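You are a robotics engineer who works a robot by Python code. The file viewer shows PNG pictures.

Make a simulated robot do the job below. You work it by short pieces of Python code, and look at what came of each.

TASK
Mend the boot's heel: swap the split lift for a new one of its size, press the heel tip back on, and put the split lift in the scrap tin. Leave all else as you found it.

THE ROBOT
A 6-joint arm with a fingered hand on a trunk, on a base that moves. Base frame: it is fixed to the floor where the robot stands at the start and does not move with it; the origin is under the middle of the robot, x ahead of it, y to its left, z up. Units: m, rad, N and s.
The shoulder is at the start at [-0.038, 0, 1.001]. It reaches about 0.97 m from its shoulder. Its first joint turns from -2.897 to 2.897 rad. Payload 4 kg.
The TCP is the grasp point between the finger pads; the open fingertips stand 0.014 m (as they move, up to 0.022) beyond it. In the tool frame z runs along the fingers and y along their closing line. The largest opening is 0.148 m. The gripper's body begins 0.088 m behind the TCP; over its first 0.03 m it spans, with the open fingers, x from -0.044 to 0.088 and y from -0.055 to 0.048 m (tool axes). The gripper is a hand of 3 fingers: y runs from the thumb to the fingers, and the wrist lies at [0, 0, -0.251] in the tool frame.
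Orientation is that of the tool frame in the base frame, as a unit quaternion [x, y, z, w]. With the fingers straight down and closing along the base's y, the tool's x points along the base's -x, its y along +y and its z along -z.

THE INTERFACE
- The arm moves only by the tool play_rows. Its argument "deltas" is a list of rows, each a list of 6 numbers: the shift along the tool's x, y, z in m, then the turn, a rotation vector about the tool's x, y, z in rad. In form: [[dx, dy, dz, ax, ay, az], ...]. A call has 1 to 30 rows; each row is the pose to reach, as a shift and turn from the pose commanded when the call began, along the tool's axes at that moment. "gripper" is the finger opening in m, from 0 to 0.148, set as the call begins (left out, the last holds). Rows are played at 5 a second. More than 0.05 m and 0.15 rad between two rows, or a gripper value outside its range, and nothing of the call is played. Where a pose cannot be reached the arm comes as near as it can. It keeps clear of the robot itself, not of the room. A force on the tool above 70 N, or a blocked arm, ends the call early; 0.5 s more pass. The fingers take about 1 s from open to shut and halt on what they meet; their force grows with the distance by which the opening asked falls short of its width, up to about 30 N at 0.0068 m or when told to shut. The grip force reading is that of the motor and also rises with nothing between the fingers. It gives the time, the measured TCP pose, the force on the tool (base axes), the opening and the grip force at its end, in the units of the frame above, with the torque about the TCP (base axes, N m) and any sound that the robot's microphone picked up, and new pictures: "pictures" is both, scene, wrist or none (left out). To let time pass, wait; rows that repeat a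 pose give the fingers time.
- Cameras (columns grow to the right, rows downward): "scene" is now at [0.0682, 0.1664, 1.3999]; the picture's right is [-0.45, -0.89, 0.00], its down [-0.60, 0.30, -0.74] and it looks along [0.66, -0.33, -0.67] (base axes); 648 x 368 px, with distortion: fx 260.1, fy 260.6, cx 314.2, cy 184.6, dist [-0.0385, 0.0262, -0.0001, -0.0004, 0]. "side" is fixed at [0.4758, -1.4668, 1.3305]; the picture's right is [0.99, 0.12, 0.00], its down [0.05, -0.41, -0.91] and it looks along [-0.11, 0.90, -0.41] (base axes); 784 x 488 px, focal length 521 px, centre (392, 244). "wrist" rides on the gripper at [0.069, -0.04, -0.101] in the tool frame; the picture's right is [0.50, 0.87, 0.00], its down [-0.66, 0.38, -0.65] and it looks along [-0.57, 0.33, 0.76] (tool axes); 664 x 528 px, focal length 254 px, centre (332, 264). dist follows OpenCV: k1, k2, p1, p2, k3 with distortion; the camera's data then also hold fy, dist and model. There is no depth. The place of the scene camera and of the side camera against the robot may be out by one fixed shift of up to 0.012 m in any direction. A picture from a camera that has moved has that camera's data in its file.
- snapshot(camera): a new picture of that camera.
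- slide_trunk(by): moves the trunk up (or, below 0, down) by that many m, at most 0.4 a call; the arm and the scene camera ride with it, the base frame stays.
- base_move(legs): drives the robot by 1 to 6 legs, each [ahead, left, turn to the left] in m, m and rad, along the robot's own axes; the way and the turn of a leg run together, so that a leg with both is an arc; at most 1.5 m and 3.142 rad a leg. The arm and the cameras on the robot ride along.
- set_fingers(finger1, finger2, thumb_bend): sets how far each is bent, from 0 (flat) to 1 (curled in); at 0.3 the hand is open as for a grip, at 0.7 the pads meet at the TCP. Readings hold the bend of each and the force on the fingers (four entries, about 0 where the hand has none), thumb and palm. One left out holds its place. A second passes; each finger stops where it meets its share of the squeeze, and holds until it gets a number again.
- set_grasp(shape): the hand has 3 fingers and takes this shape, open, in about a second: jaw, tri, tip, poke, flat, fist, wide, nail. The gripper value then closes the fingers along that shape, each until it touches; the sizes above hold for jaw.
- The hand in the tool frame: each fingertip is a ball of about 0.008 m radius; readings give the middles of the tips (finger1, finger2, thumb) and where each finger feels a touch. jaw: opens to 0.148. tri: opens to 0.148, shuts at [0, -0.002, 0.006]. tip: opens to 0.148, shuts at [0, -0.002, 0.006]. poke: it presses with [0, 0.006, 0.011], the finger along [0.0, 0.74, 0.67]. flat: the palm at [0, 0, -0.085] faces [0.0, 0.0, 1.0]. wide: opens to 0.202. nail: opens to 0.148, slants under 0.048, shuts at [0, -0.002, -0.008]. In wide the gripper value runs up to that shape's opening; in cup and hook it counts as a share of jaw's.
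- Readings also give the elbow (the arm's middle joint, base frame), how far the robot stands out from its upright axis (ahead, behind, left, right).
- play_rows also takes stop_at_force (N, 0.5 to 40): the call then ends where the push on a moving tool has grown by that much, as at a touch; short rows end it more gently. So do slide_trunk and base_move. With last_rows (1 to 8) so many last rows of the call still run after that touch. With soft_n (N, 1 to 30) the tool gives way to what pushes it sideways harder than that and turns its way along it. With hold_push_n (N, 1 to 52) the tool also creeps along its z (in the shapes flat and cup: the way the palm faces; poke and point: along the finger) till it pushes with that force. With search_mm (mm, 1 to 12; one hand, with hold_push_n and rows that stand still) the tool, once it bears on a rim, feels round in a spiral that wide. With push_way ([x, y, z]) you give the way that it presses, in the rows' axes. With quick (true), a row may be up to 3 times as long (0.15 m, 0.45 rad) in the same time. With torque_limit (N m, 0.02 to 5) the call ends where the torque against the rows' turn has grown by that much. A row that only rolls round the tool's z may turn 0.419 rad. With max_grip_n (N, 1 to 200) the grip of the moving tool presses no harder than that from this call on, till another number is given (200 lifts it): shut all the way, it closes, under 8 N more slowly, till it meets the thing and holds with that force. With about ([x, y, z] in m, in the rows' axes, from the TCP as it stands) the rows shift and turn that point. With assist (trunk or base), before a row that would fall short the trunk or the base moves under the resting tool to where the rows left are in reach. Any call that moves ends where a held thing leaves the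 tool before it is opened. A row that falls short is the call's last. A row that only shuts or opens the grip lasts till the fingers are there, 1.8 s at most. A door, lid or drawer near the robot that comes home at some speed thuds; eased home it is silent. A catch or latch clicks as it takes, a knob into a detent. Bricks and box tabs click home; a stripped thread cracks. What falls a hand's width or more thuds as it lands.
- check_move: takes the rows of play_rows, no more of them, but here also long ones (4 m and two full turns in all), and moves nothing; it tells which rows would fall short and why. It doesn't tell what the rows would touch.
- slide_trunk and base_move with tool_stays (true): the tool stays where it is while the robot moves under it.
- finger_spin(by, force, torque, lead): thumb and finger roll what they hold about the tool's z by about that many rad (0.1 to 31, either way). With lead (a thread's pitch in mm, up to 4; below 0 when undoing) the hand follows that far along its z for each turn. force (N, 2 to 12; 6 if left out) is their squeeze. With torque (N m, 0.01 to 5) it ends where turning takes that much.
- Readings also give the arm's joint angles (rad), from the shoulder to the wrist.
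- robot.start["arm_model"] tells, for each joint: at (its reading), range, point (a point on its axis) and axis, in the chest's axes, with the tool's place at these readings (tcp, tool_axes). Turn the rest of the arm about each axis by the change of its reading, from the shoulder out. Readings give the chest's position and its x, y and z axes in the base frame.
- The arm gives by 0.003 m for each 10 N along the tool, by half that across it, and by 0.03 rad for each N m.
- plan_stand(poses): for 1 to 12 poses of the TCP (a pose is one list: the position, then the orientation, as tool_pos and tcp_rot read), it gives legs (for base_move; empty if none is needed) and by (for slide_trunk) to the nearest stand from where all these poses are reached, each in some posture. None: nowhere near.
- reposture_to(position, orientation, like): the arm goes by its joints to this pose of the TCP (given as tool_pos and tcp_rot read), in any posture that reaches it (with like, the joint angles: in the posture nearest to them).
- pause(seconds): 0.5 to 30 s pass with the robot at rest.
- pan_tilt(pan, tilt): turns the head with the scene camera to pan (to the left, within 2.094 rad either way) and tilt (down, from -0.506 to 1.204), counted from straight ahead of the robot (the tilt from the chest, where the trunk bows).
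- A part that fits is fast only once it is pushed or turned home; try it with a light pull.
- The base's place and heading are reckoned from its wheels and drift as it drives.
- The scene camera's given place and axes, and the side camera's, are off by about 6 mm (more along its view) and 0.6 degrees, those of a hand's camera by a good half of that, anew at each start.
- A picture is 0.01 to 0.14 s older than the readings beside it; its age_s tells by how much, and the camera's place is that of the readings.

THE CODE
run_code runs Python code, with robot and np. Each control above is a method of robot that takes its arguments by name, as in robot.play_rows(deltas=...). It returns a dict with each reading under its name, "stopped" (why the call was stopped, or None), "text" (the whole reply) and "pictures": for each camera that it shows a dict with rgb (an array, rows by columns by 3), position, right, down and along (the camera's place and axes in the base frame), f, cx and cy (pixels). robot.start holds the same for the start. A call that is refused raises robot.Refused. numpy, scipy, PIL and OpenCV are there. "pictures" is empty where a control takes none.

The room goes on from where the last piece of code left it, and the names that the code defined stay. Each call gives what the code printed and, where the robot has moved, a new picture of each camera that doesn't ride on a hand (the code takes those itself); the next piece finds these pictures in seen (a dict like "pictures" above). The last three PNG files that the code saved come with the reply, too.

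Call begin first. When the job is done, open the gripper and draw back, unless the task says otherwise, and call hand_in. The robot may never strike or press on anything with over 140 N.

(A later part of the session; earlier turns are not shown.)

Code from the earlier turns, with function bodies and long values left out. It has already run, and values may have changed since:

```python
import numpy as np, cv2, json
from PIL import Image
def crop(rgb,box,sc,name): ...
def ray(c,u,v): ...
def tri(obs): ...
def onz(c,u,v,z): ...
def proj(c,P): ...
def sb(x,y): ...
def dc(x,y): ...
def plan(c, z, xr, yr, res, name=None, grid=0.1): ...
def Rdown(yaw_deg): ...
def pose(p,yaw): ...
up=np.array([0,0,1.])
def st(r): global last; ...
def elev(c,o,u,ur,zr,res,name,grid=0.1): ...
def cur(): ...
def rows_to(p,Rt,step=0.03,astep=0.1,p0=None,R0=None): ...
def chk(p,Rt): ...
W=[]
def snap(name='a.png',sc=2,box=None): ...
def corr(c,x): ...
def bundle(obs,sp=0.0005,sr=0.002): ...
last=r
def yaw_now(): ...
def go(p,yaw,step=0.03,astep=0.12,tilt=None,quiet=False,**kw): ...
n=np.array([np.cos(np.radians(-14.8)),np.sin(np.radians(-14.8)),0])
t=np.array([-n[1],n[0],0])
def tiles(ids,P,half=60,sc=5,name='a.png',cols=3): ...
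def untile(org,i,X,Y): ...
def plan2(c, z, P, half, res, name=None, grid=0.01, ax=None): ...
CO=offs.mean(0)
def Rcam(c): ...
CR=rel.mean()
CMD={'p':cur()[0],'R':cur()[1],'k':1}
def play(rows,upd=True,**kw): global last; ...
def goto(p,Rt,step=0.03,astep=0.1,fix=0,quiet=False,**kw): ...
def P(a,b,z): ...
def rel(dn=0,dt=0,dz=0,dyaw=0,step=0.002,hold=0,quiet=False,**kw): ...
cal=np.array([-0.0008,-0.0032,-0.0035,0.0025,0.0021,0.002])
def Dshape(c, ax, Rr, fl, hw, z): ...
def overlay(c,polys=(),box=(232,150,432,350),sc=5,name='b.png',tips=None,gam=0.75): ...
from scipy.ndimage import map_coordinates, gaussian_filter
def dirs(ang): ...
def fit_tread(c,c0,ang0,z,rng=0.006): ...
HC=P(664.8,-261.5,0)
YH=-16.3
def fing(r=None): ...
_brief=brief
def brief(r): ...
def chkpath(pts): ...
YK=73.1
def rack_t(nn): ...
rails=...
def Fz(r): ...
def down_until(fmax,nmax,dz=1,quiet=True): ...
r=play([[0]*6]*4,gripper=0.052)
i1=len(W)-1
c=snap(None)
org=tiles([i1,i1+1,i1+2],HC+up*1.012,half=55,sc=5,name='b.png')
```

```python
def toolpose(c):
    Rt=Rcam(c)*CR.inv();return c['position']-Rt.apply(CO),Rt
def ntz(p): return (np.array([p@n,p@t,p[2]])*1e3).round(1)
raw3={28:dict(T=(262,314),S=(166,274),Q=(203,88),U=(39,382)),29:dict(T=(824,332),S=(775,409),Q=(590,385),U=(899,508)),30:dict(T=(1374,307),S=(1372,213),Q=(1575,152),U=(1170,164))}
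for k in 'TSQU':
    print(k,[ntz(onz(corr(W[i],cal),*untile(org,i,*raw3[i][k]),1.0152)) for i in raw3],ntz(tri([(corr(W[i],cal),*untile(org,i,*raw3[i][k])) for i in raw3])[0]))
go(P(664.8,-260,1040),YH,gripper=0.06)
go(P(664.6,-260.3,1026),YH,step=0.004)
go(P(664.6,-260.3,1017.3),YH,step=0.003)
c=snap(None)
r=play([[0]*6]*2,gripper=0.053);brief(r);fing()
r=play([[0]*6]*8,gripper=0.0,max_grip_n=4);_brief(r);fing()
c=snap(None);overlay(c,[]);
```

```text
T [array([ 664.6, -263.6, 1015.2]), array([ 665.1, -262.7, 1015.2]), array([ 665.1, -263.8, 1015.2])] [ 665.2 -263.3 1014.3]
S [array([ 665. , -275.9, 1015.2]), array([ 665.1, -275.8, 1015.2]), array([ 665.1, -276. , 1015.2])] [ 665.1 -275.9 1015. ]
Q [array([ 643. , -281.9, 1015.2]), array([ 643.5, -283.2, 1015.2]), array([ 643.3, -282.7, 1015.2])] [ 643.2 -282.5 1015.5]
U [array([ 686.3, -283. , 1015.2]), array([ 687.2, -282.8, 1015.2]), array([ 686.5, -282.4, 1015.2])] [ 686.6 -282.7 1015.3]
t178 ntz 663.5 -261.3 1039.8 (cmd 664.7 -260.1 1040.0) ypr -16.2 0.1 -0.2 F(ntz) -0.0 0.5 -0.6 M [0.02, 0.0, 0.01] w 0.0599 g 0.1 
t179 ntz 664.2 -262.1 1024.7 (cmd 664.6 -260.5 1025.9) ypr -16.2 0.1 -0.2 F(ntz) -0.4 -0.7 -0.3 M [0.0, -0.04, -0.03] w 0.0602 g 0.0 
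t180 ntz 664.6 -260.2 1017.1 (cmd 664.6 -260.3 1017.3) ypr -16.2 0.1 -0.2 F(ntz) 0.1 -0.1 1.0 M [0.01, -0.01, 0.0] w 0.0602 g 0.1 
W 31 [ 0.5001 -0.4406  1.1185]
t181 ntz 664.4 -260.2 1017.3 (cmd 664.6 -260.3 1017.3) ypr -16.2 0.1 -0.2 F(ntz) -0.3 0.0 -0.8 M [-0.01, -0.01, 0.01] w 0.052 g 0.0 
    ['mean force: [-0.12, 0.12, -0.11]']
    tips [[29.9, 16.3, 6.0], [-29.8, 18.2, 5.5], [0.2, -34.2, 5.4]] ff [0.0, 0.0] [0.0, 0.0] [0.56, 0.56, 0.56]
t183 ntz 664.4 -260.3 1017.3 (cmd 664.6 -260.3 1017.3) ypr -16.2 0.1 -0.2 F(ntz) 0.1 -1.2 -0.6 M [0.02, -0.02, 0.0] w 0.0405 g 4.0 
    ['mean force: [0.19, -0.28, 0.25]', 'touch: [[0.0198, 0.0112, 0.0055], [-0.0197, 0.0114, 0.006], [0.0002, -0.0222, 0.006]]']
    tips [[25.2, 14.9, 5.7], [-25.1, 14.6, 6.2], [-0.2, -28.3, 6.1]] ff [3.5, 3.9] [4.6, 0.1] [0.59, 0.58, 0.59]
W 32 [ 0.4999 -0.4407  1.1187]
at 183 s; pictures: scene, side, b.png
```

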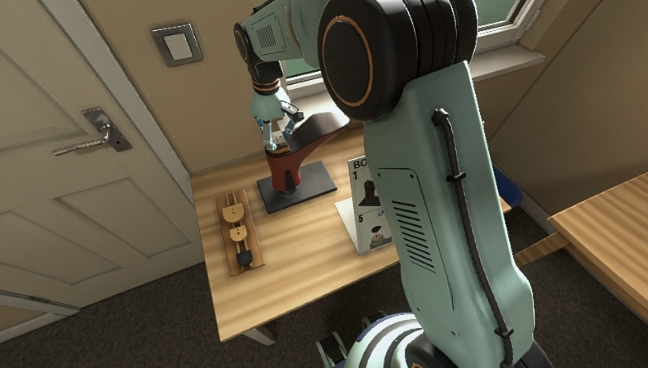

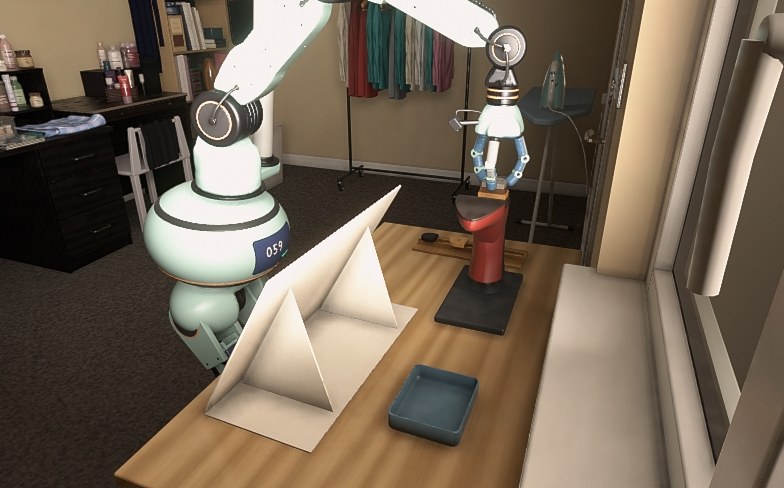

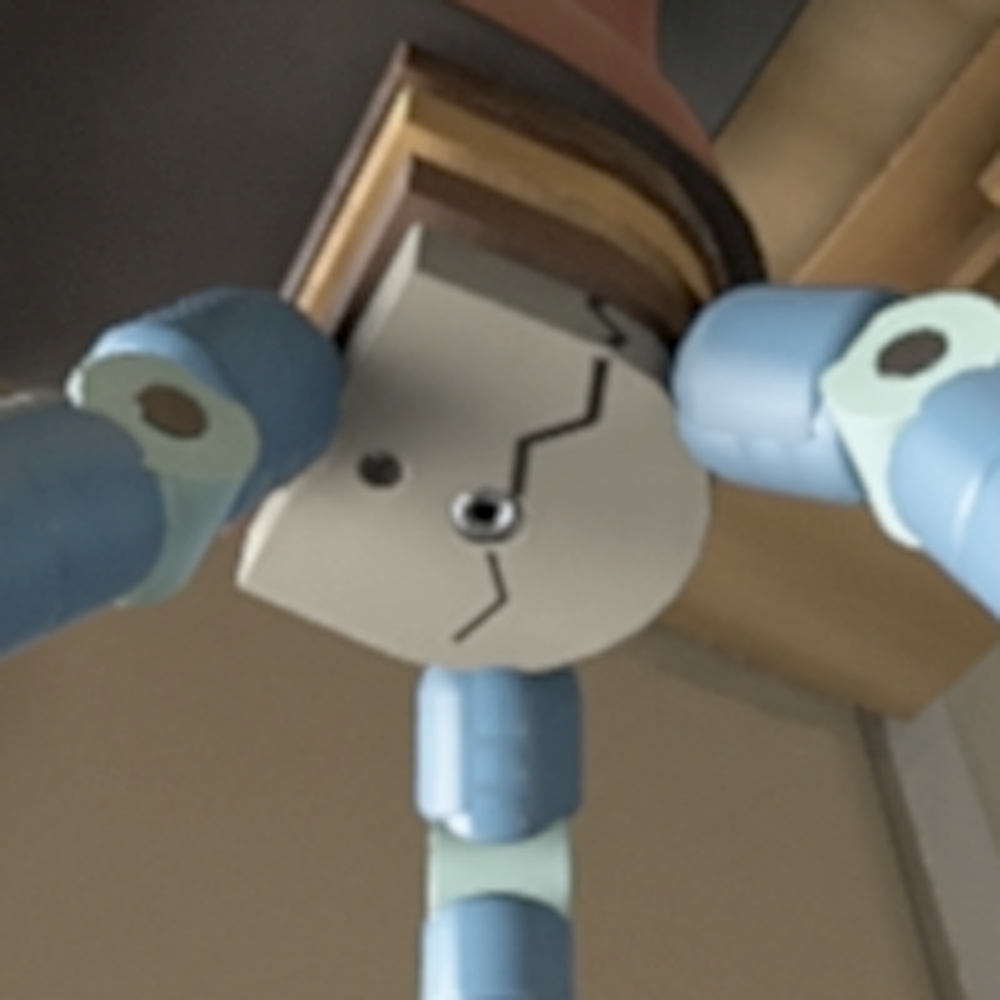

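```python
r=play([[0]*6]*8,gripper=0.0,max_grip_n=10);brief(r)
c=snap(None);REF0=len(W)-1;CREF=dict(p=CMD['p'].copy(),R=CMD['R'])
refs={}
for i in range(16):
    F=Fz(last)
    g=0.2 if np.hypot(F[0],F[1])>1.0 else 0
    r=rel(dn=np.clip(g*F@n,-.5,.5),dt=np.clip(g*F@t,-.5,.5),dz=1,hold=2,upd=False,quiet=True);F=Fz(r)
    print('cmd',ntz(CMD['p']),'meas',ntz(np.array(r['tool_pos'])),'F %.1f %.1f %.1f'%(F@n,F@t,F[2]),[l for l in r['text'].split('\n') if 'heard' in l] or '',r['stopped'] or '')
    if i in(4,7,9,11,15): snap(None);refs[i+1]=len(W)-1
    if r['stopped'] or F[2]<-14: break
c=snap(None);overlay(c,[]);
```

```text
t185 ntz 664.5 -260.2 1017.2 (cmd 664.6 -260.3 1017.3) ypr -16.2 0.1 -0.2 F(ntz) 0.3 -1.1 0.6 M [0.01, -0.02, -0.01] w 0.0405 g 9.9 
    ['mean force: [-0.01, -0.33, 0.11]']
W 33 [ 0.5    -0.4406  1.1186]
cmd [ 664.6 -260.3 1018.3] meas [ 663.6 -261.4 1018.4] F 1.2 -0.4 -0.6  
cmd [ 664.8 -260.4 1019.3] meas [ 663.8 -261.2 1018. ] F 0.2 -0.7 0.0  
cmd [ 664.8 -260.4 1020.3] meas [ 664.4 -261.7 1020.3] F 0.1 0.2 0.0  
cmd [ 664.8 -260.4 1021.3] meas [ 664.3 -260.6 1021.2] F 1.3 -0.6 -0.9  
cmd [ 665.1 -260.5 1022.3] meas [ 664.4 -259.6 1022.3] F 0.6 -0.4 -0.1  
W 34 [ 0.5002 -0.4402  1.1228]
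cmd [ 665.1 -260.5 1023.3] meas [ 664.6 -260.9 1022.4] F 0.0 -0.5 -0.1  
cmd [ 665.1 -260.5 1024.3] meas [ 665.2 -260.9 1024.3] F 0.7 0.5 -0.1  
cmd [ 665.1 -260.5 1025.3] meas [ 664.6 -261.8 1024.3] F 0.5 2.0 -1.0  
W 35 [ 0.4985 -0.4416  1.1256]
cmd [ 665.2 -260.1 1026.3] meas [ 664.  -262.  1025.4] F 0.3 0.4 -0.2  
cmd [ 665.2 -260.1 1027.3] meas [ 664.9 -260.3 1027.2] F -0.2 -0.2 -0.6  
W 36 [ 0.5004 -0.4415  1.1265]
cmd [ 665.2 -260.1 1028.3] meas [ 664.9 -261.2 1028.5] F 0.3 -0.0 -0.1  
cmd [ 665.2 -260.1 1029.3] meas [ 665.2 -260.1 1028.4] F -0.1 -0.3 -0.2  
W 37 [ 0.4996 -0.4407  1.1291]
cmd [ 665.2 -260.1 1030.3] meas [ 664.  -260.9 1031.1] F -0.1 -0.0 -0.1  
cmd [ 665.2 -260.1 1031.3] meas [ 664.  -260.9 1031. ] F -0.1 -0.4 -0.2  
cmd [ 665.2 -260.1 1032.3] meas [ 666.  -261.2 1030.3] F -0.2 -0.2 0.2  
cmd [ 665.2 -260.1 1033.3] meas [ 665.4 -260.5 1032.2] F -0.0 0.3 0.2  
W 38 [ 0.4995 -0.4421  1.134 ]
W 39 [ 0.4995 -0.4421  1.134 ]
at 196 s; pictures: scene, side, b.png
```

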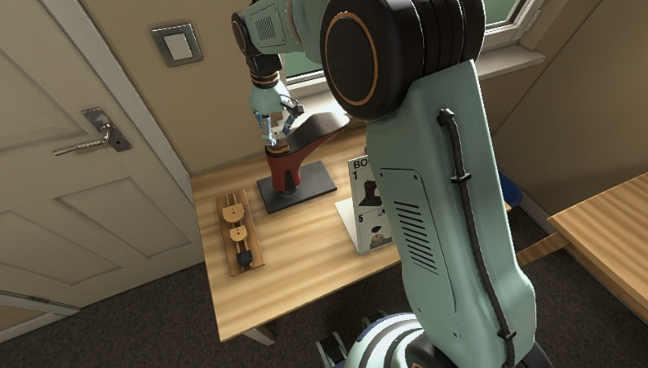

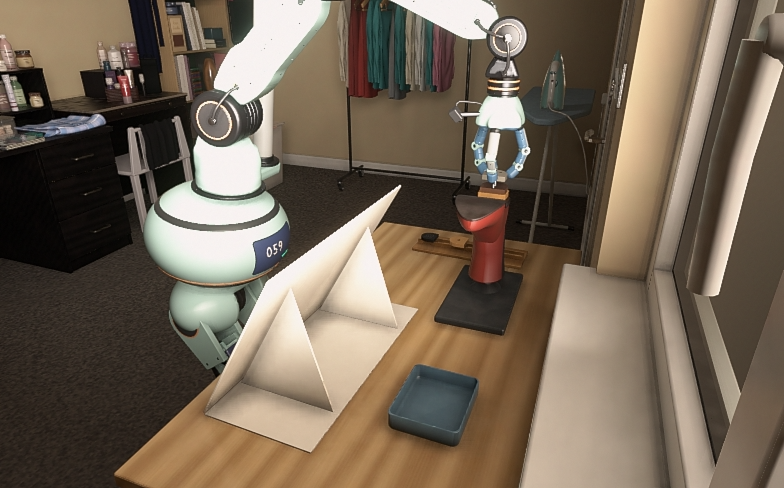

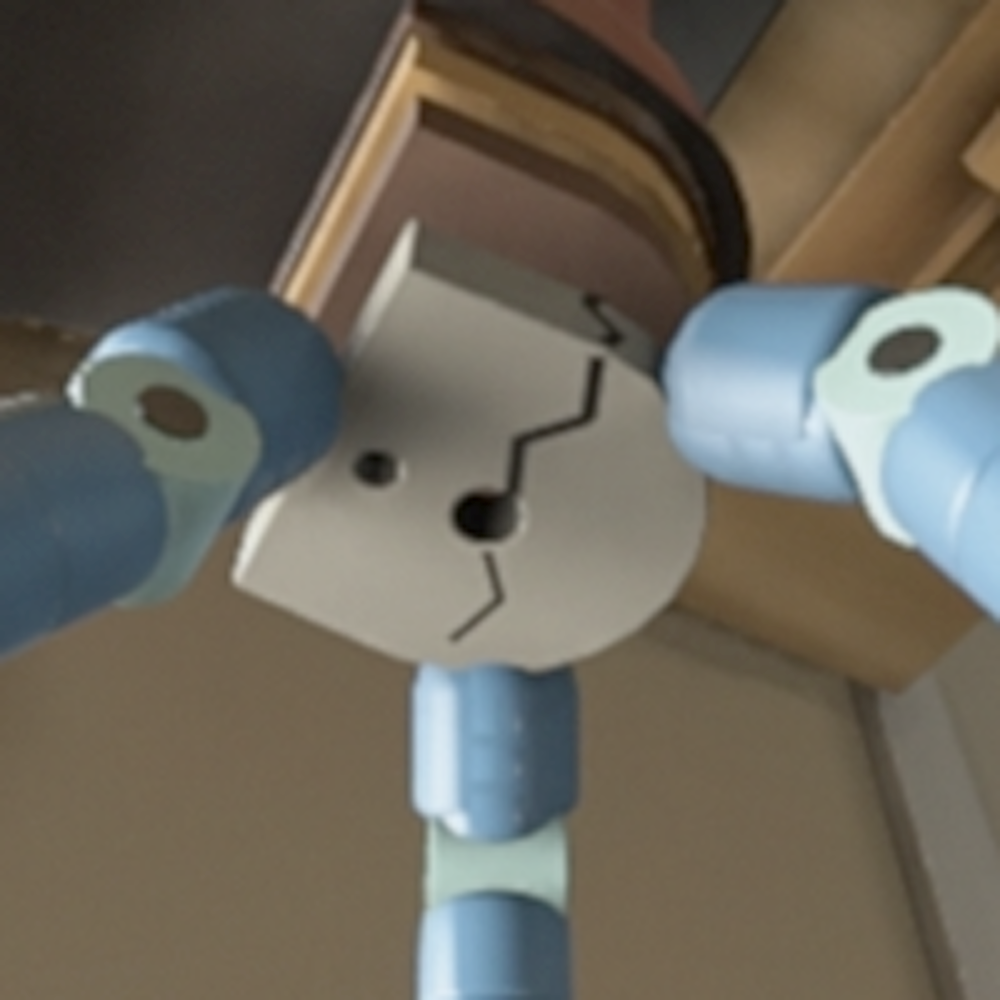

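```python
rel(dz=40,step=0.005)
c=snap(None);REFhi=len(W)-1;overlay(c,[],box=(232,100,432,300),name='a.png')
go(P(664.6,-260.3,1090),YH,step=0.01)
chkpath([(P(680,-170,1090),30),(P(694,rack_t(694),1060),YK),(P(694,rack_t(694),900),YK),(P(694,rack_t(694),790),YK)])
```

```text
t198 ntz 664.1 -261.1 1072.7 (cmd 664.9 -260.3 1073.1) ypr -16.2 0.1 -0.2 F(ntz) -0.2 0.5 -0.2 M [-0.01, 0.0, 0.01] w 0.0401 g 9.9 
W 40 [ 0.5017 -0.4404  1.1729]
t199 ntz 663.5 -262.0 1090.7 (cmd 664.5 -260.5 1090.1) ypr -16.4 -0.1 0.2 F(ntz) 1.1 -1.0 0.2 M [0.01, 0.01, -0.02] w 0.0401 g 10.2 
every row is in reach
at 199 s; pictures: scene, side, a.png
```

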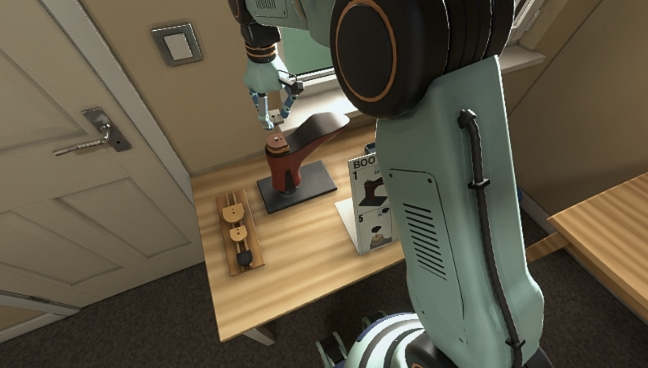

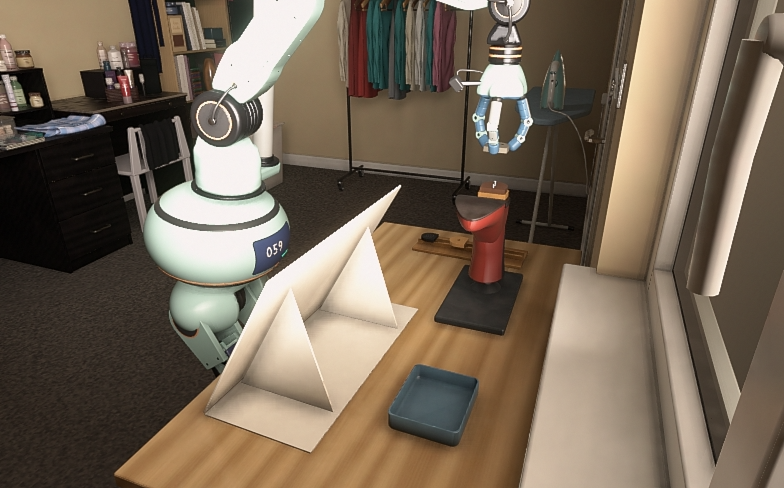

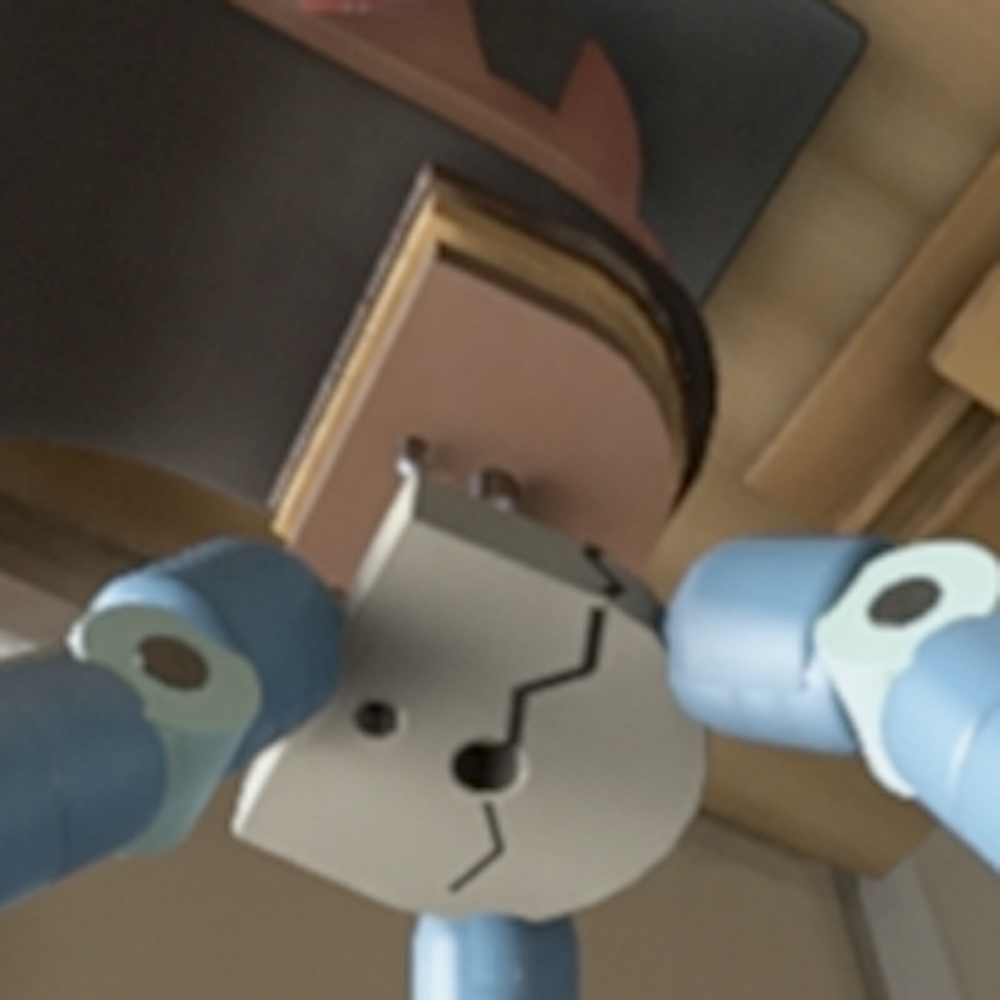

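```python
def rack_t(nn): return -81.8-0.033*(nn-552.6)
go(P(680,-170,1090),30,step=0.02)
go(P(693,rack_t(693),1060),YK,step=0.02)
go(P(693,rack_t(693),900),YK,step=0.02)
snap('a.png')
go(P(693,rack_t(693),825),YK,step=0.01)
c=snap(None)
AK=np.radians(-16.9)
overlay(c,rails+[Dshape(P(696,rack_t(696),0),dirs(AK)[0],.0235,.0207,.022,.781)],box=(182,90,482,340),sc=4);
```

```text
t201 ntz 680.2 -170.1 1090.1 (cmd 680.1 -170.0 1090.0) ypr 29.9 0.1 0.1 F(ntz) 0.1 -0.3 0.3 M [0.0, 0.02, -0.02] w 0.0401 g 10.3 
t203 ntz 692.7 -86.9 1060.0 (cmd 692.9 -86.6 1060.0) ypr 73.0 -0.0 -0.3 F(ntz) -0.6 -0.1 -0.5 M [0.04, 0.02, 0.0] w 0.0401 g 9.6 
t205 ntz 692.7 -86.5 898.8 (cmd 692.9 -86.5 899.7) ypr 72.8 -0.1 -0.1 F(ntz) 0.7 -0.5 0.7 M [-0.01, 0.01, 0.02] w 0.0401 g 9.8 
W 41 [ 0.666  -0.3381  0.999 ]
t207 ntz 692.4 -86.1 825.7 (cmd 692.8 -86.3 825.2) ypr 73.3 -0.0 0.3 F(ntz) 0.4 0.7 -0.2 M [0.01, -0.01, 0.01] w 0.0402 g 10.0 
W 42 [ 0.6668 -0.3382  0.9265]
at 207 s; pictures: scene, side, a.png, b.png
```

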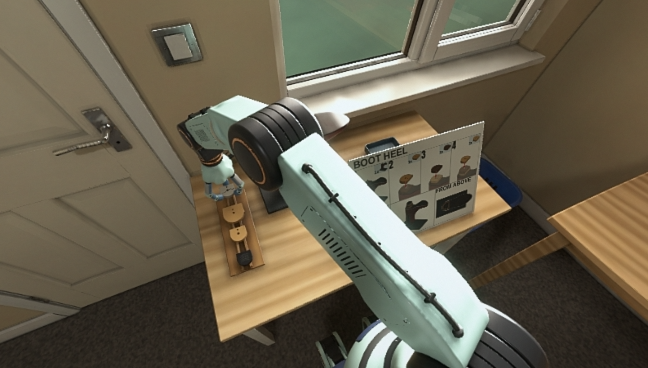

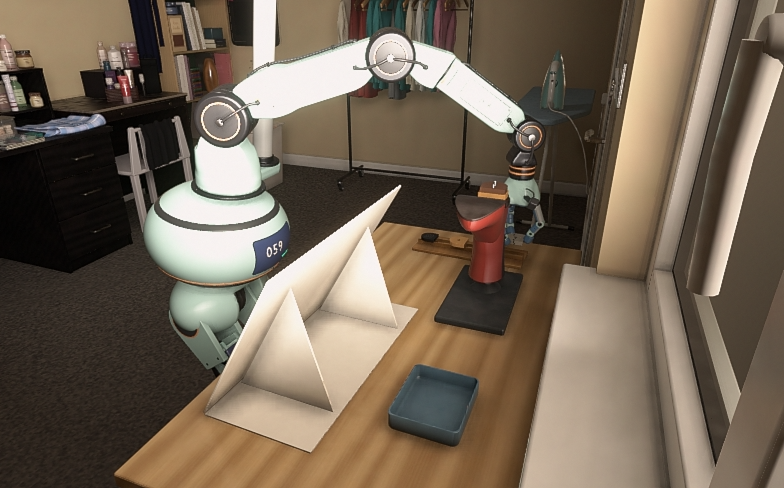

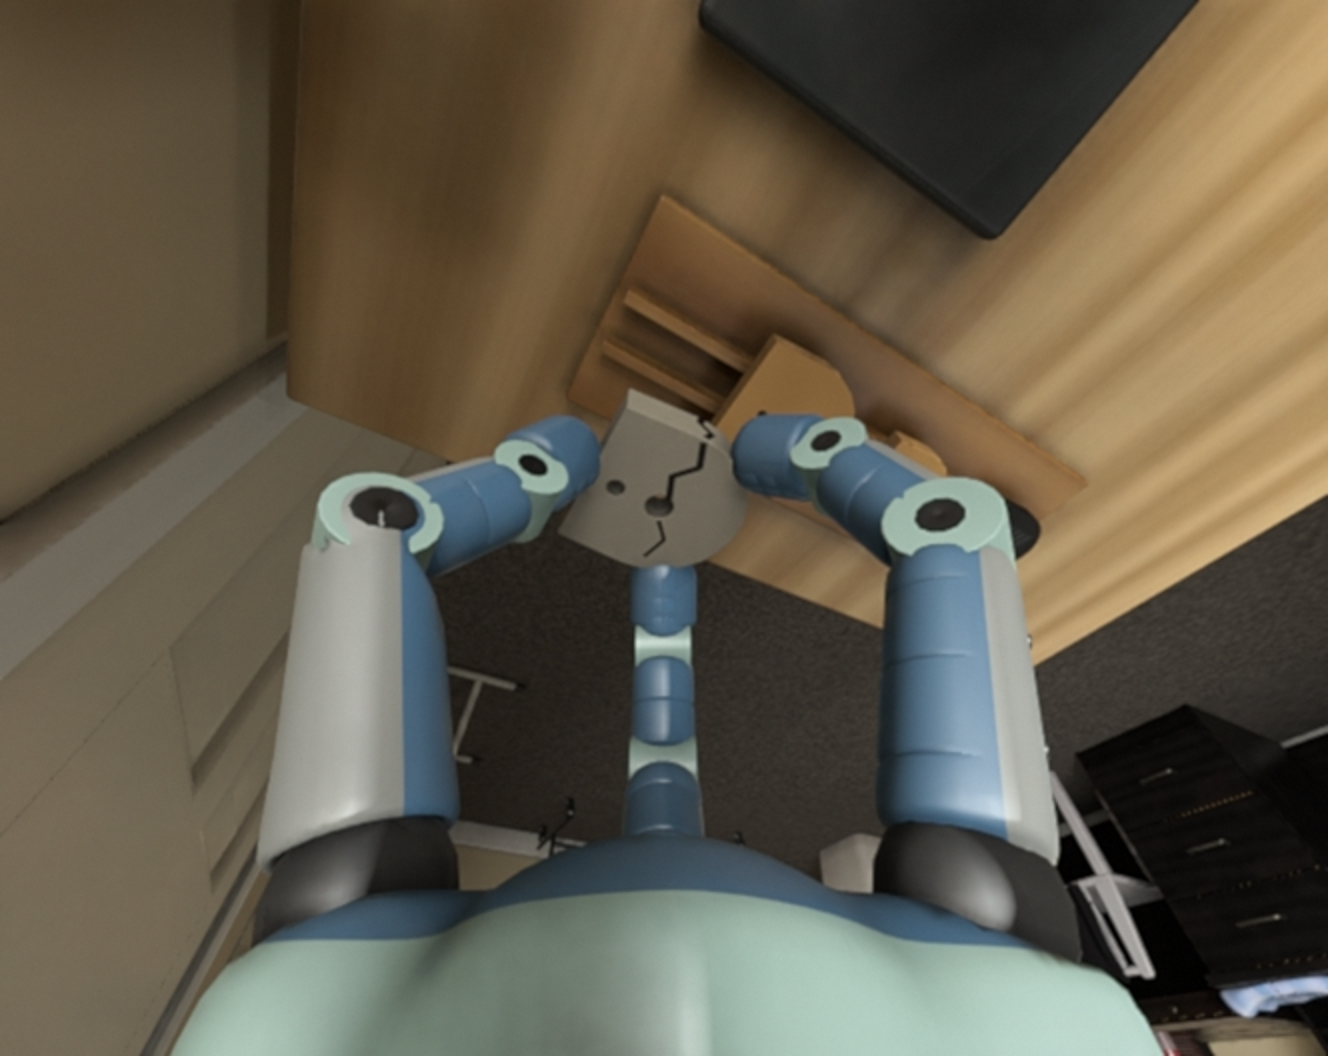

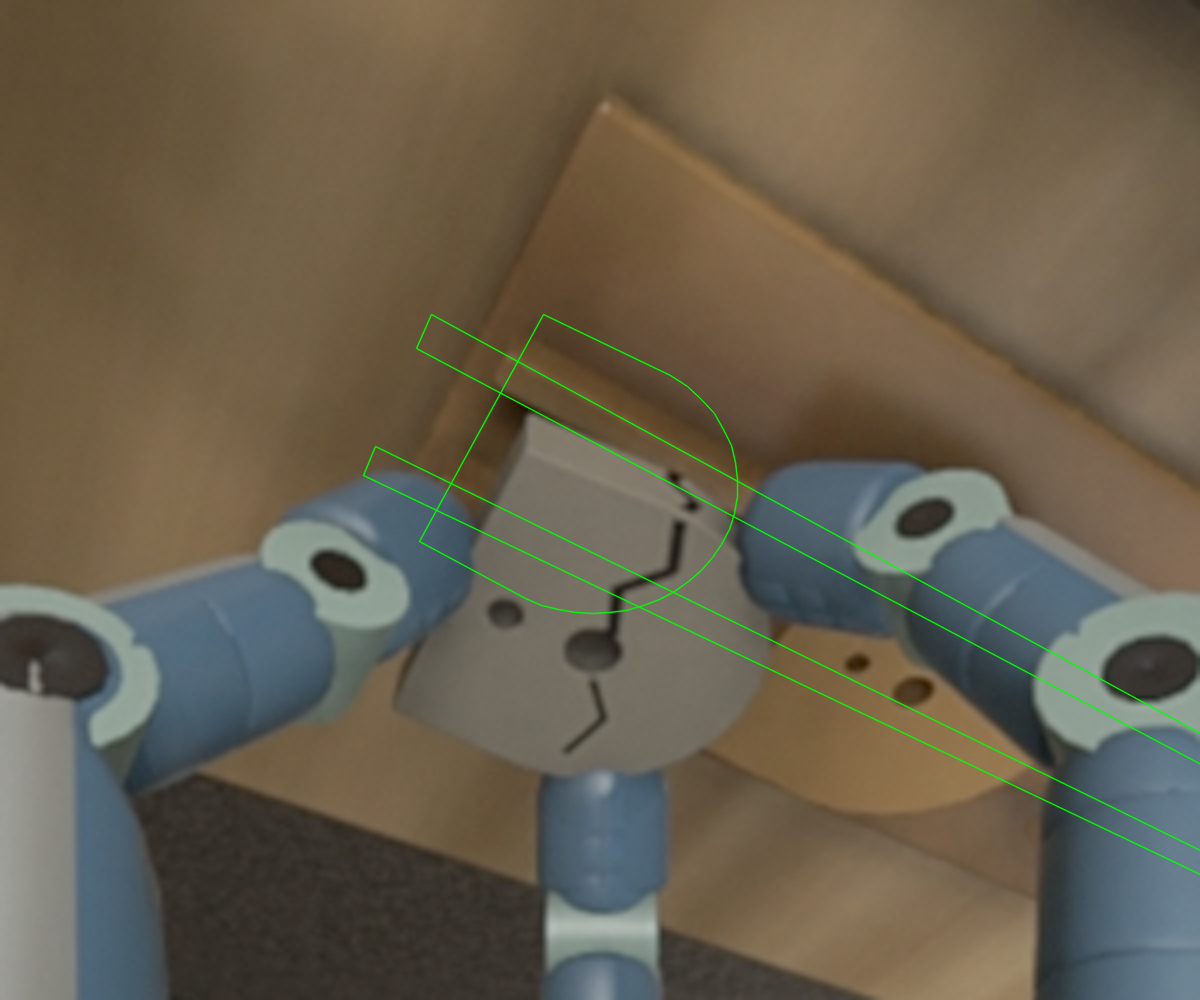

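```python
go(P(692.5,rack_t(693),799),YK,step=0.004)
r=down_until(1.2,12);brief(r)
if 790<CMD['p'][2]*1e3<795:
    rel(dz=0.6,upd=False)
    r=play([[0]*6]*4,gripper=0.053);brief(r)
    rel(dz=35,step=0.005)
    c=snap(None);overlay(c,[Dshape(P(696,rack_t(696),0),dirs(AK)[0],.0235,.0207,.022,.7907)],box=(232,120,432,320),name='a.png')
    go(P(549.6,-81.4,828),YK,step=0.02)
    go(P(549.6,-81.4,812),YK,step=0.005,gripper=0.050)
    c=snap(None);overlay(c,[Dshape(P(552.6,-81.4,0),dirs(AK)[0],.0235,.0207,.022,.7907)],box=(182,120,432,320),name='b.png')
```

```text
t209 ntz 694.9 -86.2 799.5 (cmd 692.7 -86.4 799.1) ypr 73.2 -0.1 0.1 F(ntz) -0.6 -0.2 0.0 M [-0.02, 0.0, -0.03] w 0.0402 g 10.6 
cmd z 798.1 meas 796.9 F 0.0 0.0 -0.2  
cmd z 797.1 meas 796.6 F 0.2 0.3 -0.5  
cmd z 796.1 meas 795.3 F 0.2 0.2 -0.3  
cmd z 795.1 meas 795.4 F -0.5 -0.2 -0.3  
cmd z 794.1 meas 793.2 F 0.3 -0.2 -0.1  
cmd z 793.1 meas 792.4 F 0.0 -0.1 0.1  
cmd z 792.1 meas 792.4 F -0.0 -0.6 -0.4  
cmd z 791.1 meas 791.4 F 0.3 -0.4 1.9  
t215 ntz 693.5 -87.6 791.4 (cmd 692.7 -86.4 791.1) ypr 73.2 -0.2 -0.0 F(ntz) -0.2 0.3 2.3 M [-0.01, -0.02, 0.01] w 0.0407 g 9.8 
    ['mean force: [0.19, -0.5, 1.89]']
t215 ntz 693.5 -87.6 791.4 (cmd 692.7 -86.4 791.7) ypr 73.2 -0.2 -0.0 F(ntz) 0.9 -0.9 3.3 M [-0.01, 0.0, 0.0] w 0.0407 g 10.7 
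t217 ntz 693.9 -86.8 790.6 (cmd 692.7 -86.4 791.7) ypr 73.2 -0.1 0.1 F(ntz) 0.6 1.2 -0.8 M [0.0, -0.01, -0.01] w 0.0536 g 0.1 
    ['mean force: [0.04, -0.22, 0.9]']
t219 ntz 693.4 -84.5 826.0 (cmd 692.9 -85.9 826.5) ypr 73.2 -0.1 0.1 F(ntz) -0.5 -0.3 -0.1 M [-0.03, -0.04, 0.0] w 0.0536 g 0.0 
W 43 [ 0.6669 -0.3372  0.9271]
t221 ntz 549.5 -82.8 829.2 (cmd 549.6 -81.7 828.3) ypr 73.3 -0.2 0.1 F(ntz) -0.4 0.6 0.0 M [-0.02, 0.0, 0.01] w 0.0536 g 0.1 
t222 ntz 548.4 -81.0 810.6 (cmd 549.5 -81.4 811.9) ypr 73.2 -0.1 0.1 F(ntz) -0.2 -1.0 0.3 M [-0.01, -0.03, 0.01] w 0.051 g 0.1 
W 44 [ 0.5284 -0.2956  0.9124]
at 222 s; pictures: scene, side, a.png, b.png
```

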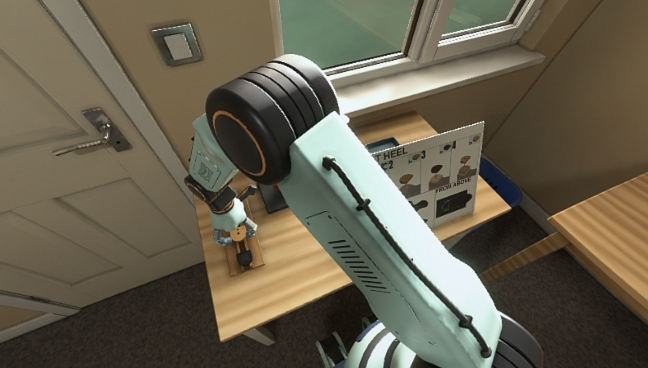

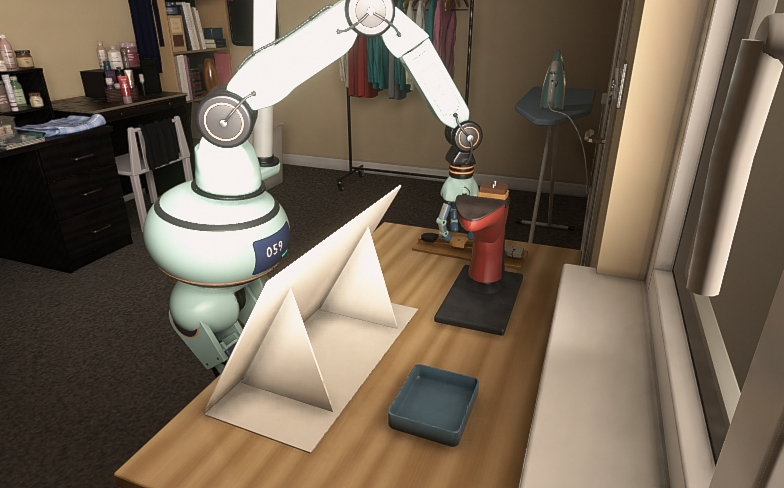

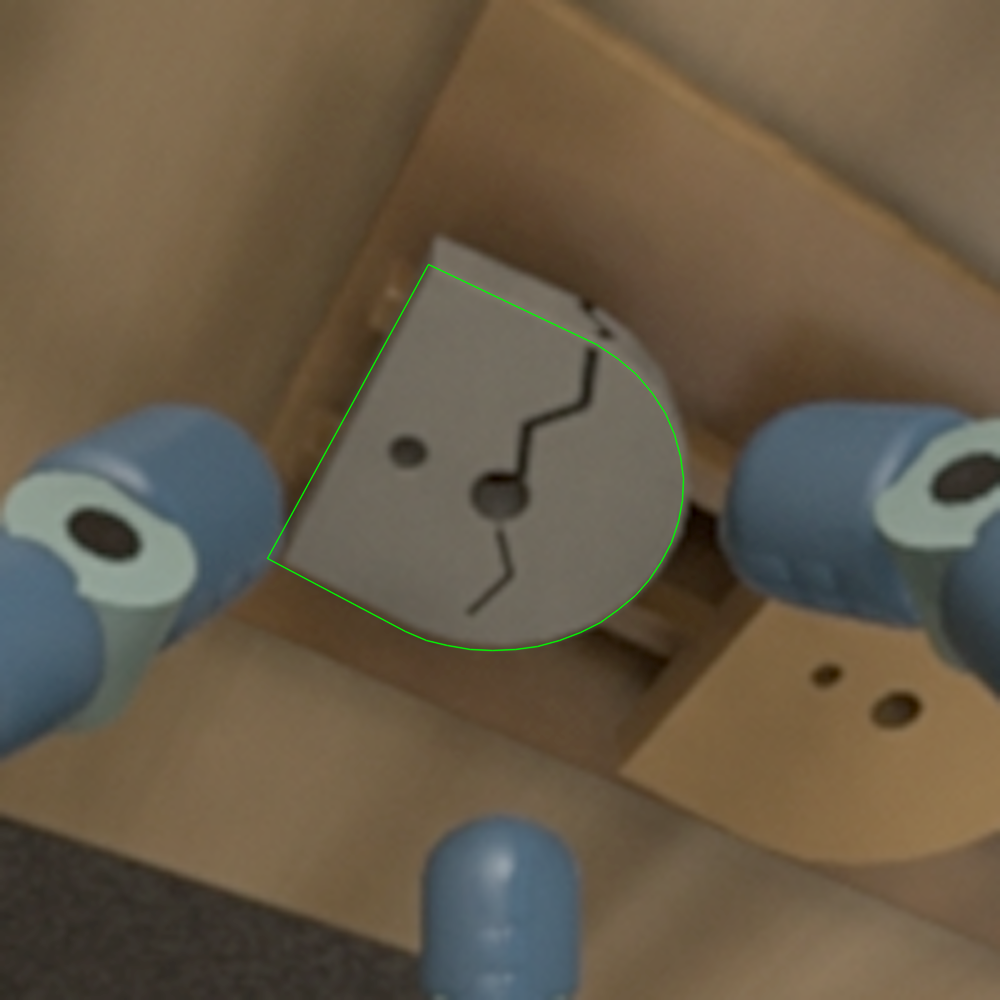

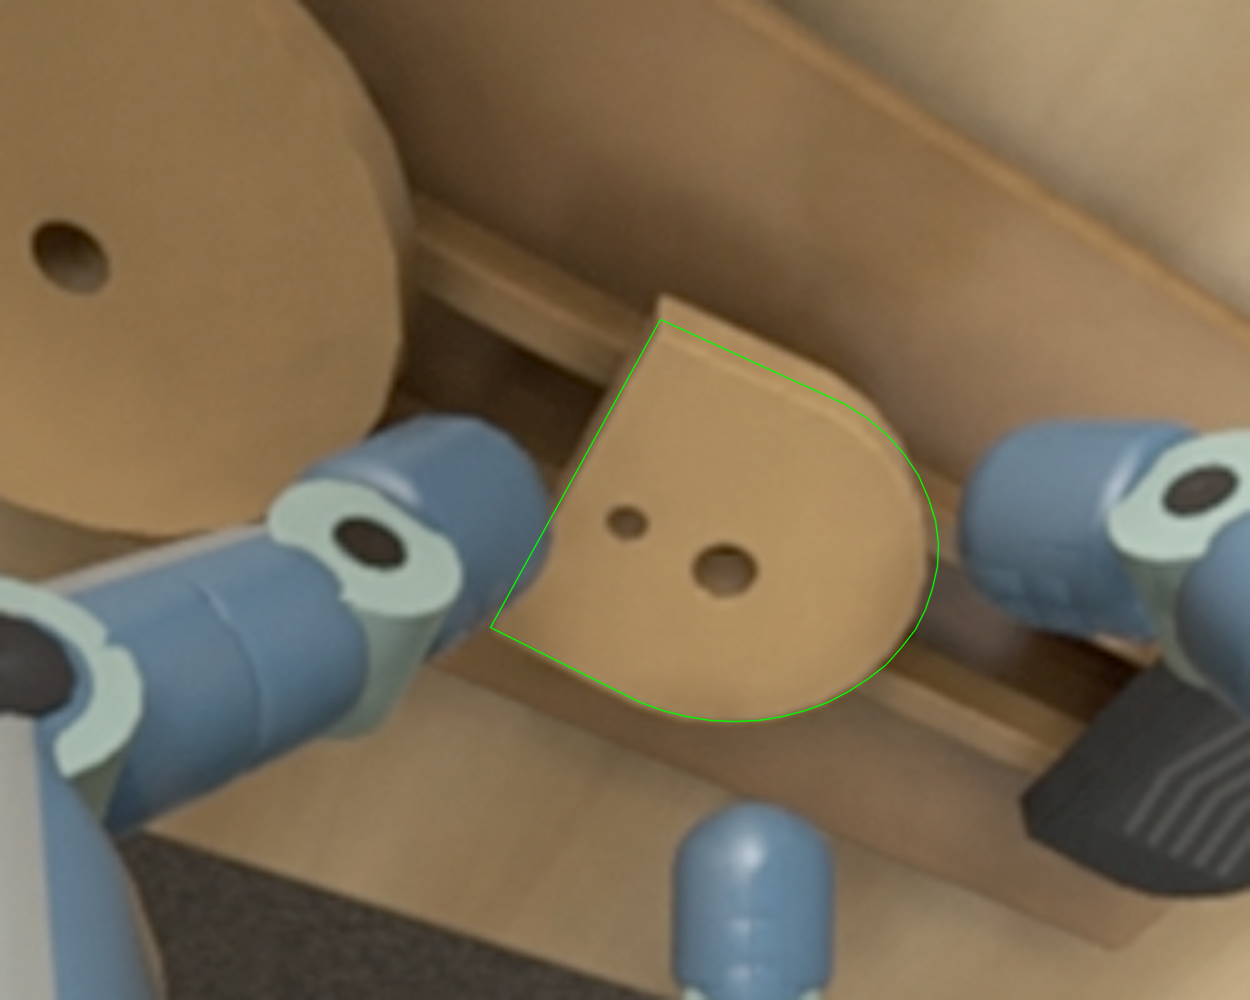

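```python
def tool_cam():
    d=dict(W[0]);d['position']=CO.copy();d['right'],d['down'],d['along']=CR.as_matrix().T
    return corr(d,cal)
TCAM=tool_cam()
def tpt(u,v,z): return onz(TCAM,u,v,z/1e3)*1e3
def hole(c,u,v,rad):
    # centroid of the dark blob
    g=c['rgb'].astype(float)[...,0]
    S_=8;R_=int(rad*1.7)+1
    for it in range(2):
        xs=np.arange(-R_,R_+.01,1/S_);X,Y=np.meshgrid(xs,xs);v_=map_coordinates(g,[v+Y,u+X],order=1);rr=np.hypot(X,Y)
        bg=np.median(v_[(rr>rad*1.35)&(rr<rad*1.7)]);ins=np.percentile(v_[rr<rad*0.7],90)
        m=(v_<(bg+ins)/2)&(rr<rad*1.4);u,v=u+X[m].mean(),v+Y[m].mean()
    return u,v
def cpx(X,Y,x0=232,y0=150,sc=5): return x0+X/sc-.5,y0+Y/sc-.5
def show_holes(c,g1,g2,z):
    a=hole(c,*g1,6.5);b=hole(c,*g2,4);A,B=tpt(*a,z),tpt(*b,z);d=B-A
    print('px',np.round(a,2),np.round(b,2),'tool',A.round(2),B.round(2),'dist %.2f ang %.1f'%(np.linalg.norm(d),np.degrees(np.arctan2(d[0],-d[1]))))
    return A,B
for i in [42,41]: show_holes(W[i],cpx(485,517),cpx(376,468),2.2)
show_holes(W[44],cpx(725,570,182,120),cpx(627,523,182,120),811.9-790);
print(tpt(*cpx(484,512),2.2),tpt(*cpx(379,469),2.2))
```

```text
px [330.25 251.82] [307.88 242.79] tool [ 1.02 -2.61  2.2 ] [  0.42 -15.25   2.2 ] dist 12.65 ang -2.7
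px [329.6  252.23] [307.21 243.03] tool [ 0.62 -2.77  2.2 ] [  0.12 -15.47   2.2 ] dist 12.71 ang -2.3
px [326.49 233.39] [306.87 224.02] tool [-1.66 -3.6  21.9 ] [ -1.65 -16.32  21.9 ] dist 12.72 ang 0.0
[ 0.4709 -3.4575  2.2   ] [ -0.0126 -15.3574   2.2   ]
at 222 s; pictures: none, as the robot has not moved
```

```python
r=rel(dn=-1.3,dt=1.7,dz=-5,dyaw=-0.7,gripper=0.047,hold=3,upd=False);fing()
for dz,dn in [(-4,0),(-3,0),(-2,0),(-2,0),(-1.5,-1),(-1.5,-1),(-0.8,-0.5)]:
    r=rel(dn=dn,dz=dz,hold=1,upd=False,quiet=True);_brief(r)
    if r['contact_force'][2]>2.5: break
c=snap(None);overlay(c,[],box=(182,120,432,320),name='a.png')
```

```text
t223 ntz 547.7 -80.1 807.5 (cmd 548.2 -79.7 806.9) ypr 72.2 -0.0 0.2 F(ntz) 0.4 0.3 0.0 M [0.0, -0.01, 0.01] w 0.0457 g 0.1 
    ['mean force: [-0.04, 0.0, -0.35]']
    tips [[26.6, 15.8, 6.3], [-26.8, 15.9, 6.1], [-0.1, -31.1, 5.3]] ff [0.0, 0.0] [0.1, 0.1] [0.57, 0.57, 0.58]
t224 ntz 547.9 -79.6 801.0 (cmd 548.2 -79.7 802.9) ypr 72.2 -0.0 0.2 F(ntz) 0.8 0.3 -0.4 M [-0.02, -0.04, 0.0] w 0.0457 g 0.0 
t225 ntz 547.8 -79.5 799.4 (cmd 548.2 -79.7 799.9) ypr 72.2 -0.0 0.2 F(ntz) 0.3 0.5 -0.2 M [0.0, 0.01, 0.0] w 0.0457 g 0.0 
t226 ntz 548.1 -81.5 797.0 (cmd 548.2 -79.7 797.9) ypr 72.2 -0.0 0.2 F(ntz) 0.3 0.3 -0.2 M [-0.04, 0.0, 0.02] w 0.0457 g 0.1 
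t226 ntz 550.3 -78.8 794.8 (cmd 548.2 -79.7 795.9) ypr 72.2 -0.0 0.2 F(ntz) -0.3 0.1 1.0 M [0.0, 0.0, 0.01] w 0.0457 g 0.0 
t227 ntz 547.3 -79.4 793.8 (cmd 547.2 -79.7 794.4) ypr 72.2 -0.0 0.2 F(ntz) 0.4 0.7 0.4 M [0.0, -0.01, 0.02] w 0.0457 g 0.1 
t227 ntz 547.2 -78.7 793.1 (cmd 546.2 -79.7 792.9) ypr 72.2 -0.0 0.2 F(ntz) -0.3 -0.1 0.6 M [-0.03, 0.03, 0.0] w 0.0457 g 0.1 
t228 ntz 546.4 -80.2 790.9 (cmd 545.7 -79.7 792.1) ypr 72.2 -0.0 0.2 F(ntz) 0.1 -0.5 -0.7 M [0.02, -0.05, 0.0] w 0.0457 g 0.1 
W 45 [ 0.5246 -0.2944  0.8925]
at 228 s; pictures: scene, side, a.png
```

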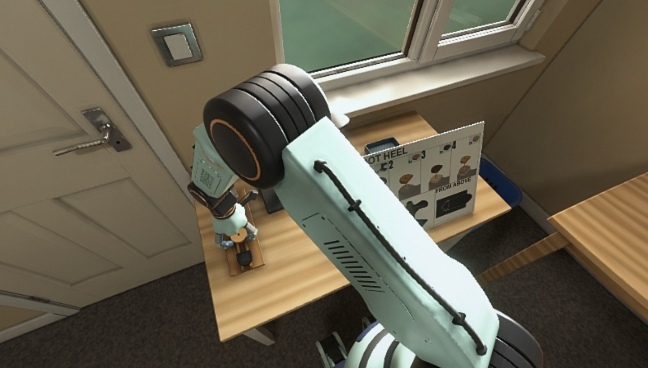

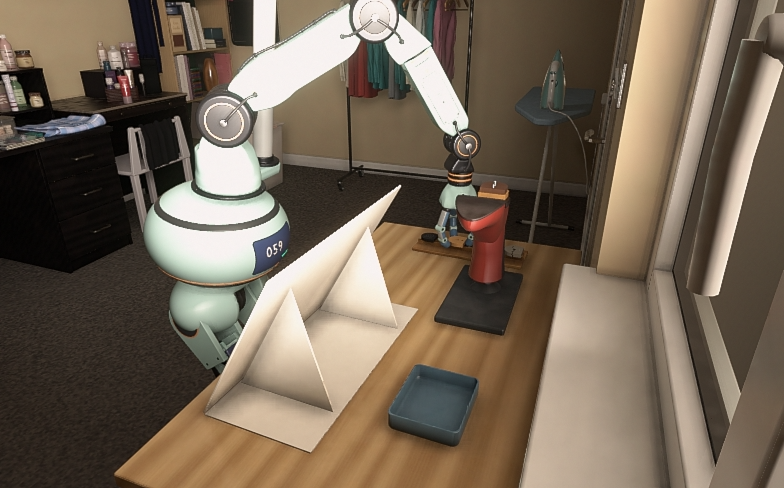

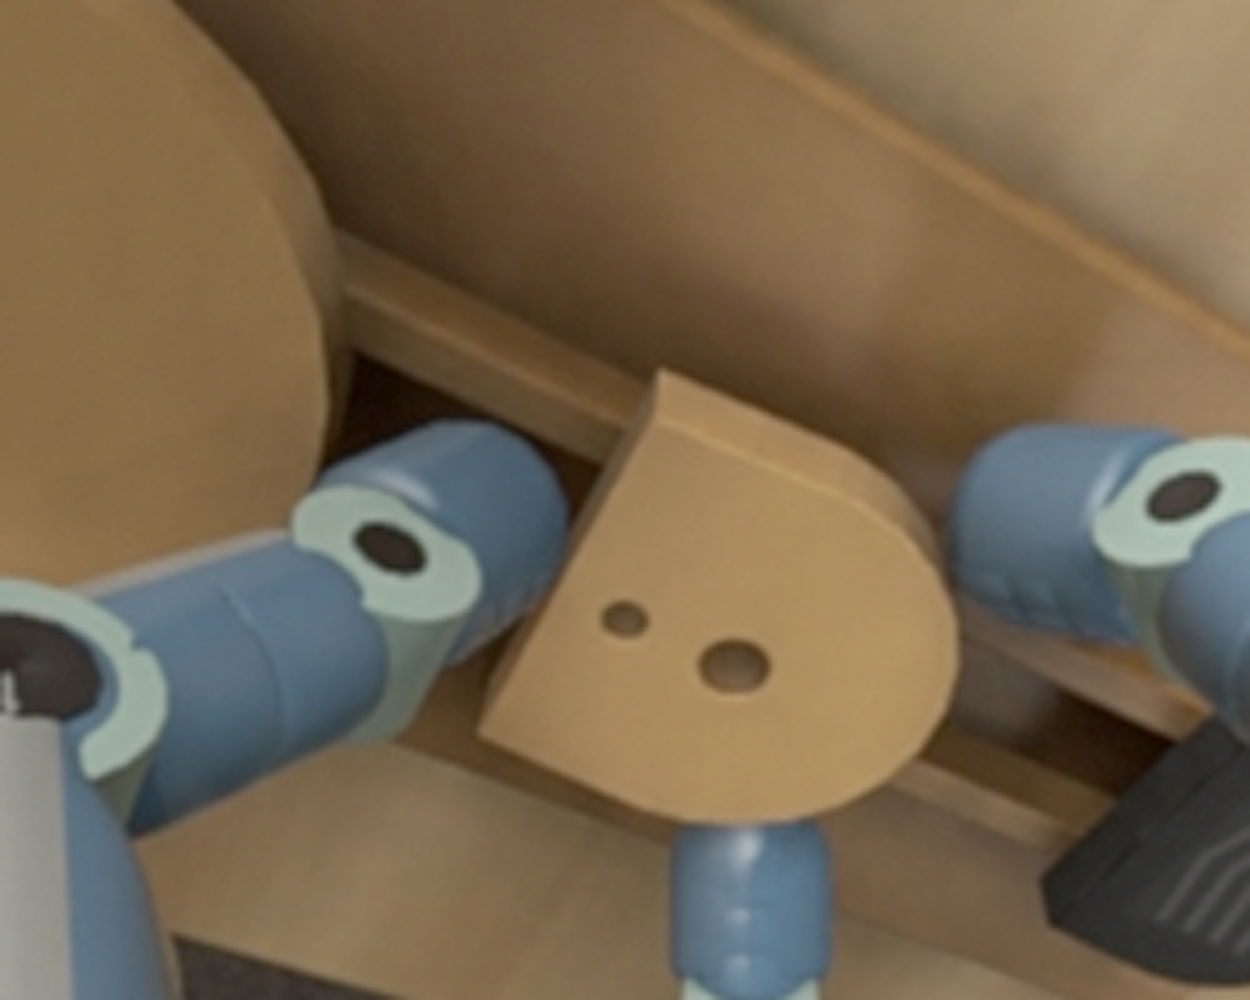

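```python
r=play([[0]*6]*8,gripper=0.0,max_grip_n=4);_brief(r);fing()
r=play([[0]*6]*6,gripper=0.0,max_grip_n=10);_brief(r);fing()
c=snap(None);show_holes(c,cpx(485,517),cpx(376,468),2.2)
r=rel(dz=12,step=0.002);_brief(r)
r=rel(dz=30,step=0.006)
c=snap(None);show_holes(c,cpx(485,517),cpx(376,468),2.2)
Image.fromarray(np.hstack([overlay(c,[],name=None,box=(262,170,402,310)),overlay(W[42],[],name=None,box=(262,170,402,310))])).save('a.png')
```

```text
t230 ntz 546.4 -80.1 790.9 (cmd 545.7 -79.7 792.1) ypr 72.2 -0.0 0.2 F(ntz) 0.4 0.2 0.6 M [0.01, 0.0, 0.0] w 0.0407 g 3.9 
    ['mean force: [-0.02, -0.11, 0.23]', 'touch: [[0.0204, 0.0117, 0.0062], [-0.0201, 0.0112, 0.0064], [0.0003, -0.0233, 0.0065]]']
    tips [[25.0, 15.3, 6.2], [-25.1, 14.0, 6.0], [-0.3, -28.9, 6.2]] ff [3.9, 3.7] [4.1, 0.0] [0.59, 0.59, 0.59]
t231 ntz 546.4 -80.1 790.9 (cmd 545.7 -79.7 792.1) ypr 72.2 -0.0 0.2 F(ntz) -0.5 0.3 -0.7 M [-0.01, 0.0, 0.0] w 0.0413 g 9.8 
    ['mean force: [-0.15, -0.03, -0.12]', 'touch: [[0.0199, 0.0115, 0.0057], [-0.0197, 0.0105, 0.0065], [0.0006, -0.0226, 0.006]]']
    tips [[23.8, 15.7, 6.6], [-25.1, 14.0, 6.0], [-0.4, -27.1, 5.8]] ff [9.0, 8.3] [9.7, 0.1] [0.59, 0.59, 0.59]
W 46 [ 0.5246 -0.2943  0.8924]
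px [329.41 254.56] [307.42 245.17] tool [-0.78 -2.08  2.2 ] [ -1.04 -14.78   2.2 ] dist 12.70 ang -1.2
t233 ntz 546.0 -78.5 804.5 (cmd 545.7 -79.5 804.1) ypr 72.2 -0.0 0.2 F(ntz) 0.6 0.4 -0.1 M [-0.02, -0.01, 0.0] w 0.0413 g 10.1 
t233 ntz 546.0 -78.5 804.5 (cmd 545.7 -79.5 804.1) ypr 72.2 -0.0 0.2 F(ntz) 0.6 0.4 -0.1 M [-0.02, -0.01, 0.0] w 0.0413 g 10.1 
    ['touch: [[0.02, 0.0109, 0.0061], [-0.0201, 0.0116, 0.0061], [0.0004, -0.0218, 0.0066]]']
t234 ntz 543.9 -78.5 834.1 (cmd 545.3 -79.3 834.1) ypr 72.2 -0.0 0.2 F(ntz) -0.6 1.5 -0.4 M [-0.02, -0.01, -0.02] w 0.0413 g 9.8 
W 47 [ 0.5234 -0.2932  0.9344]
px [329.44 254.54] [307.46 245.12] tool [-0.76 -2.08  2.2 ] [ -0.99 -14.78   2.2 ] dist 12.70 ang -1.1
at 235 s; pictures: scene, side, a.png
```

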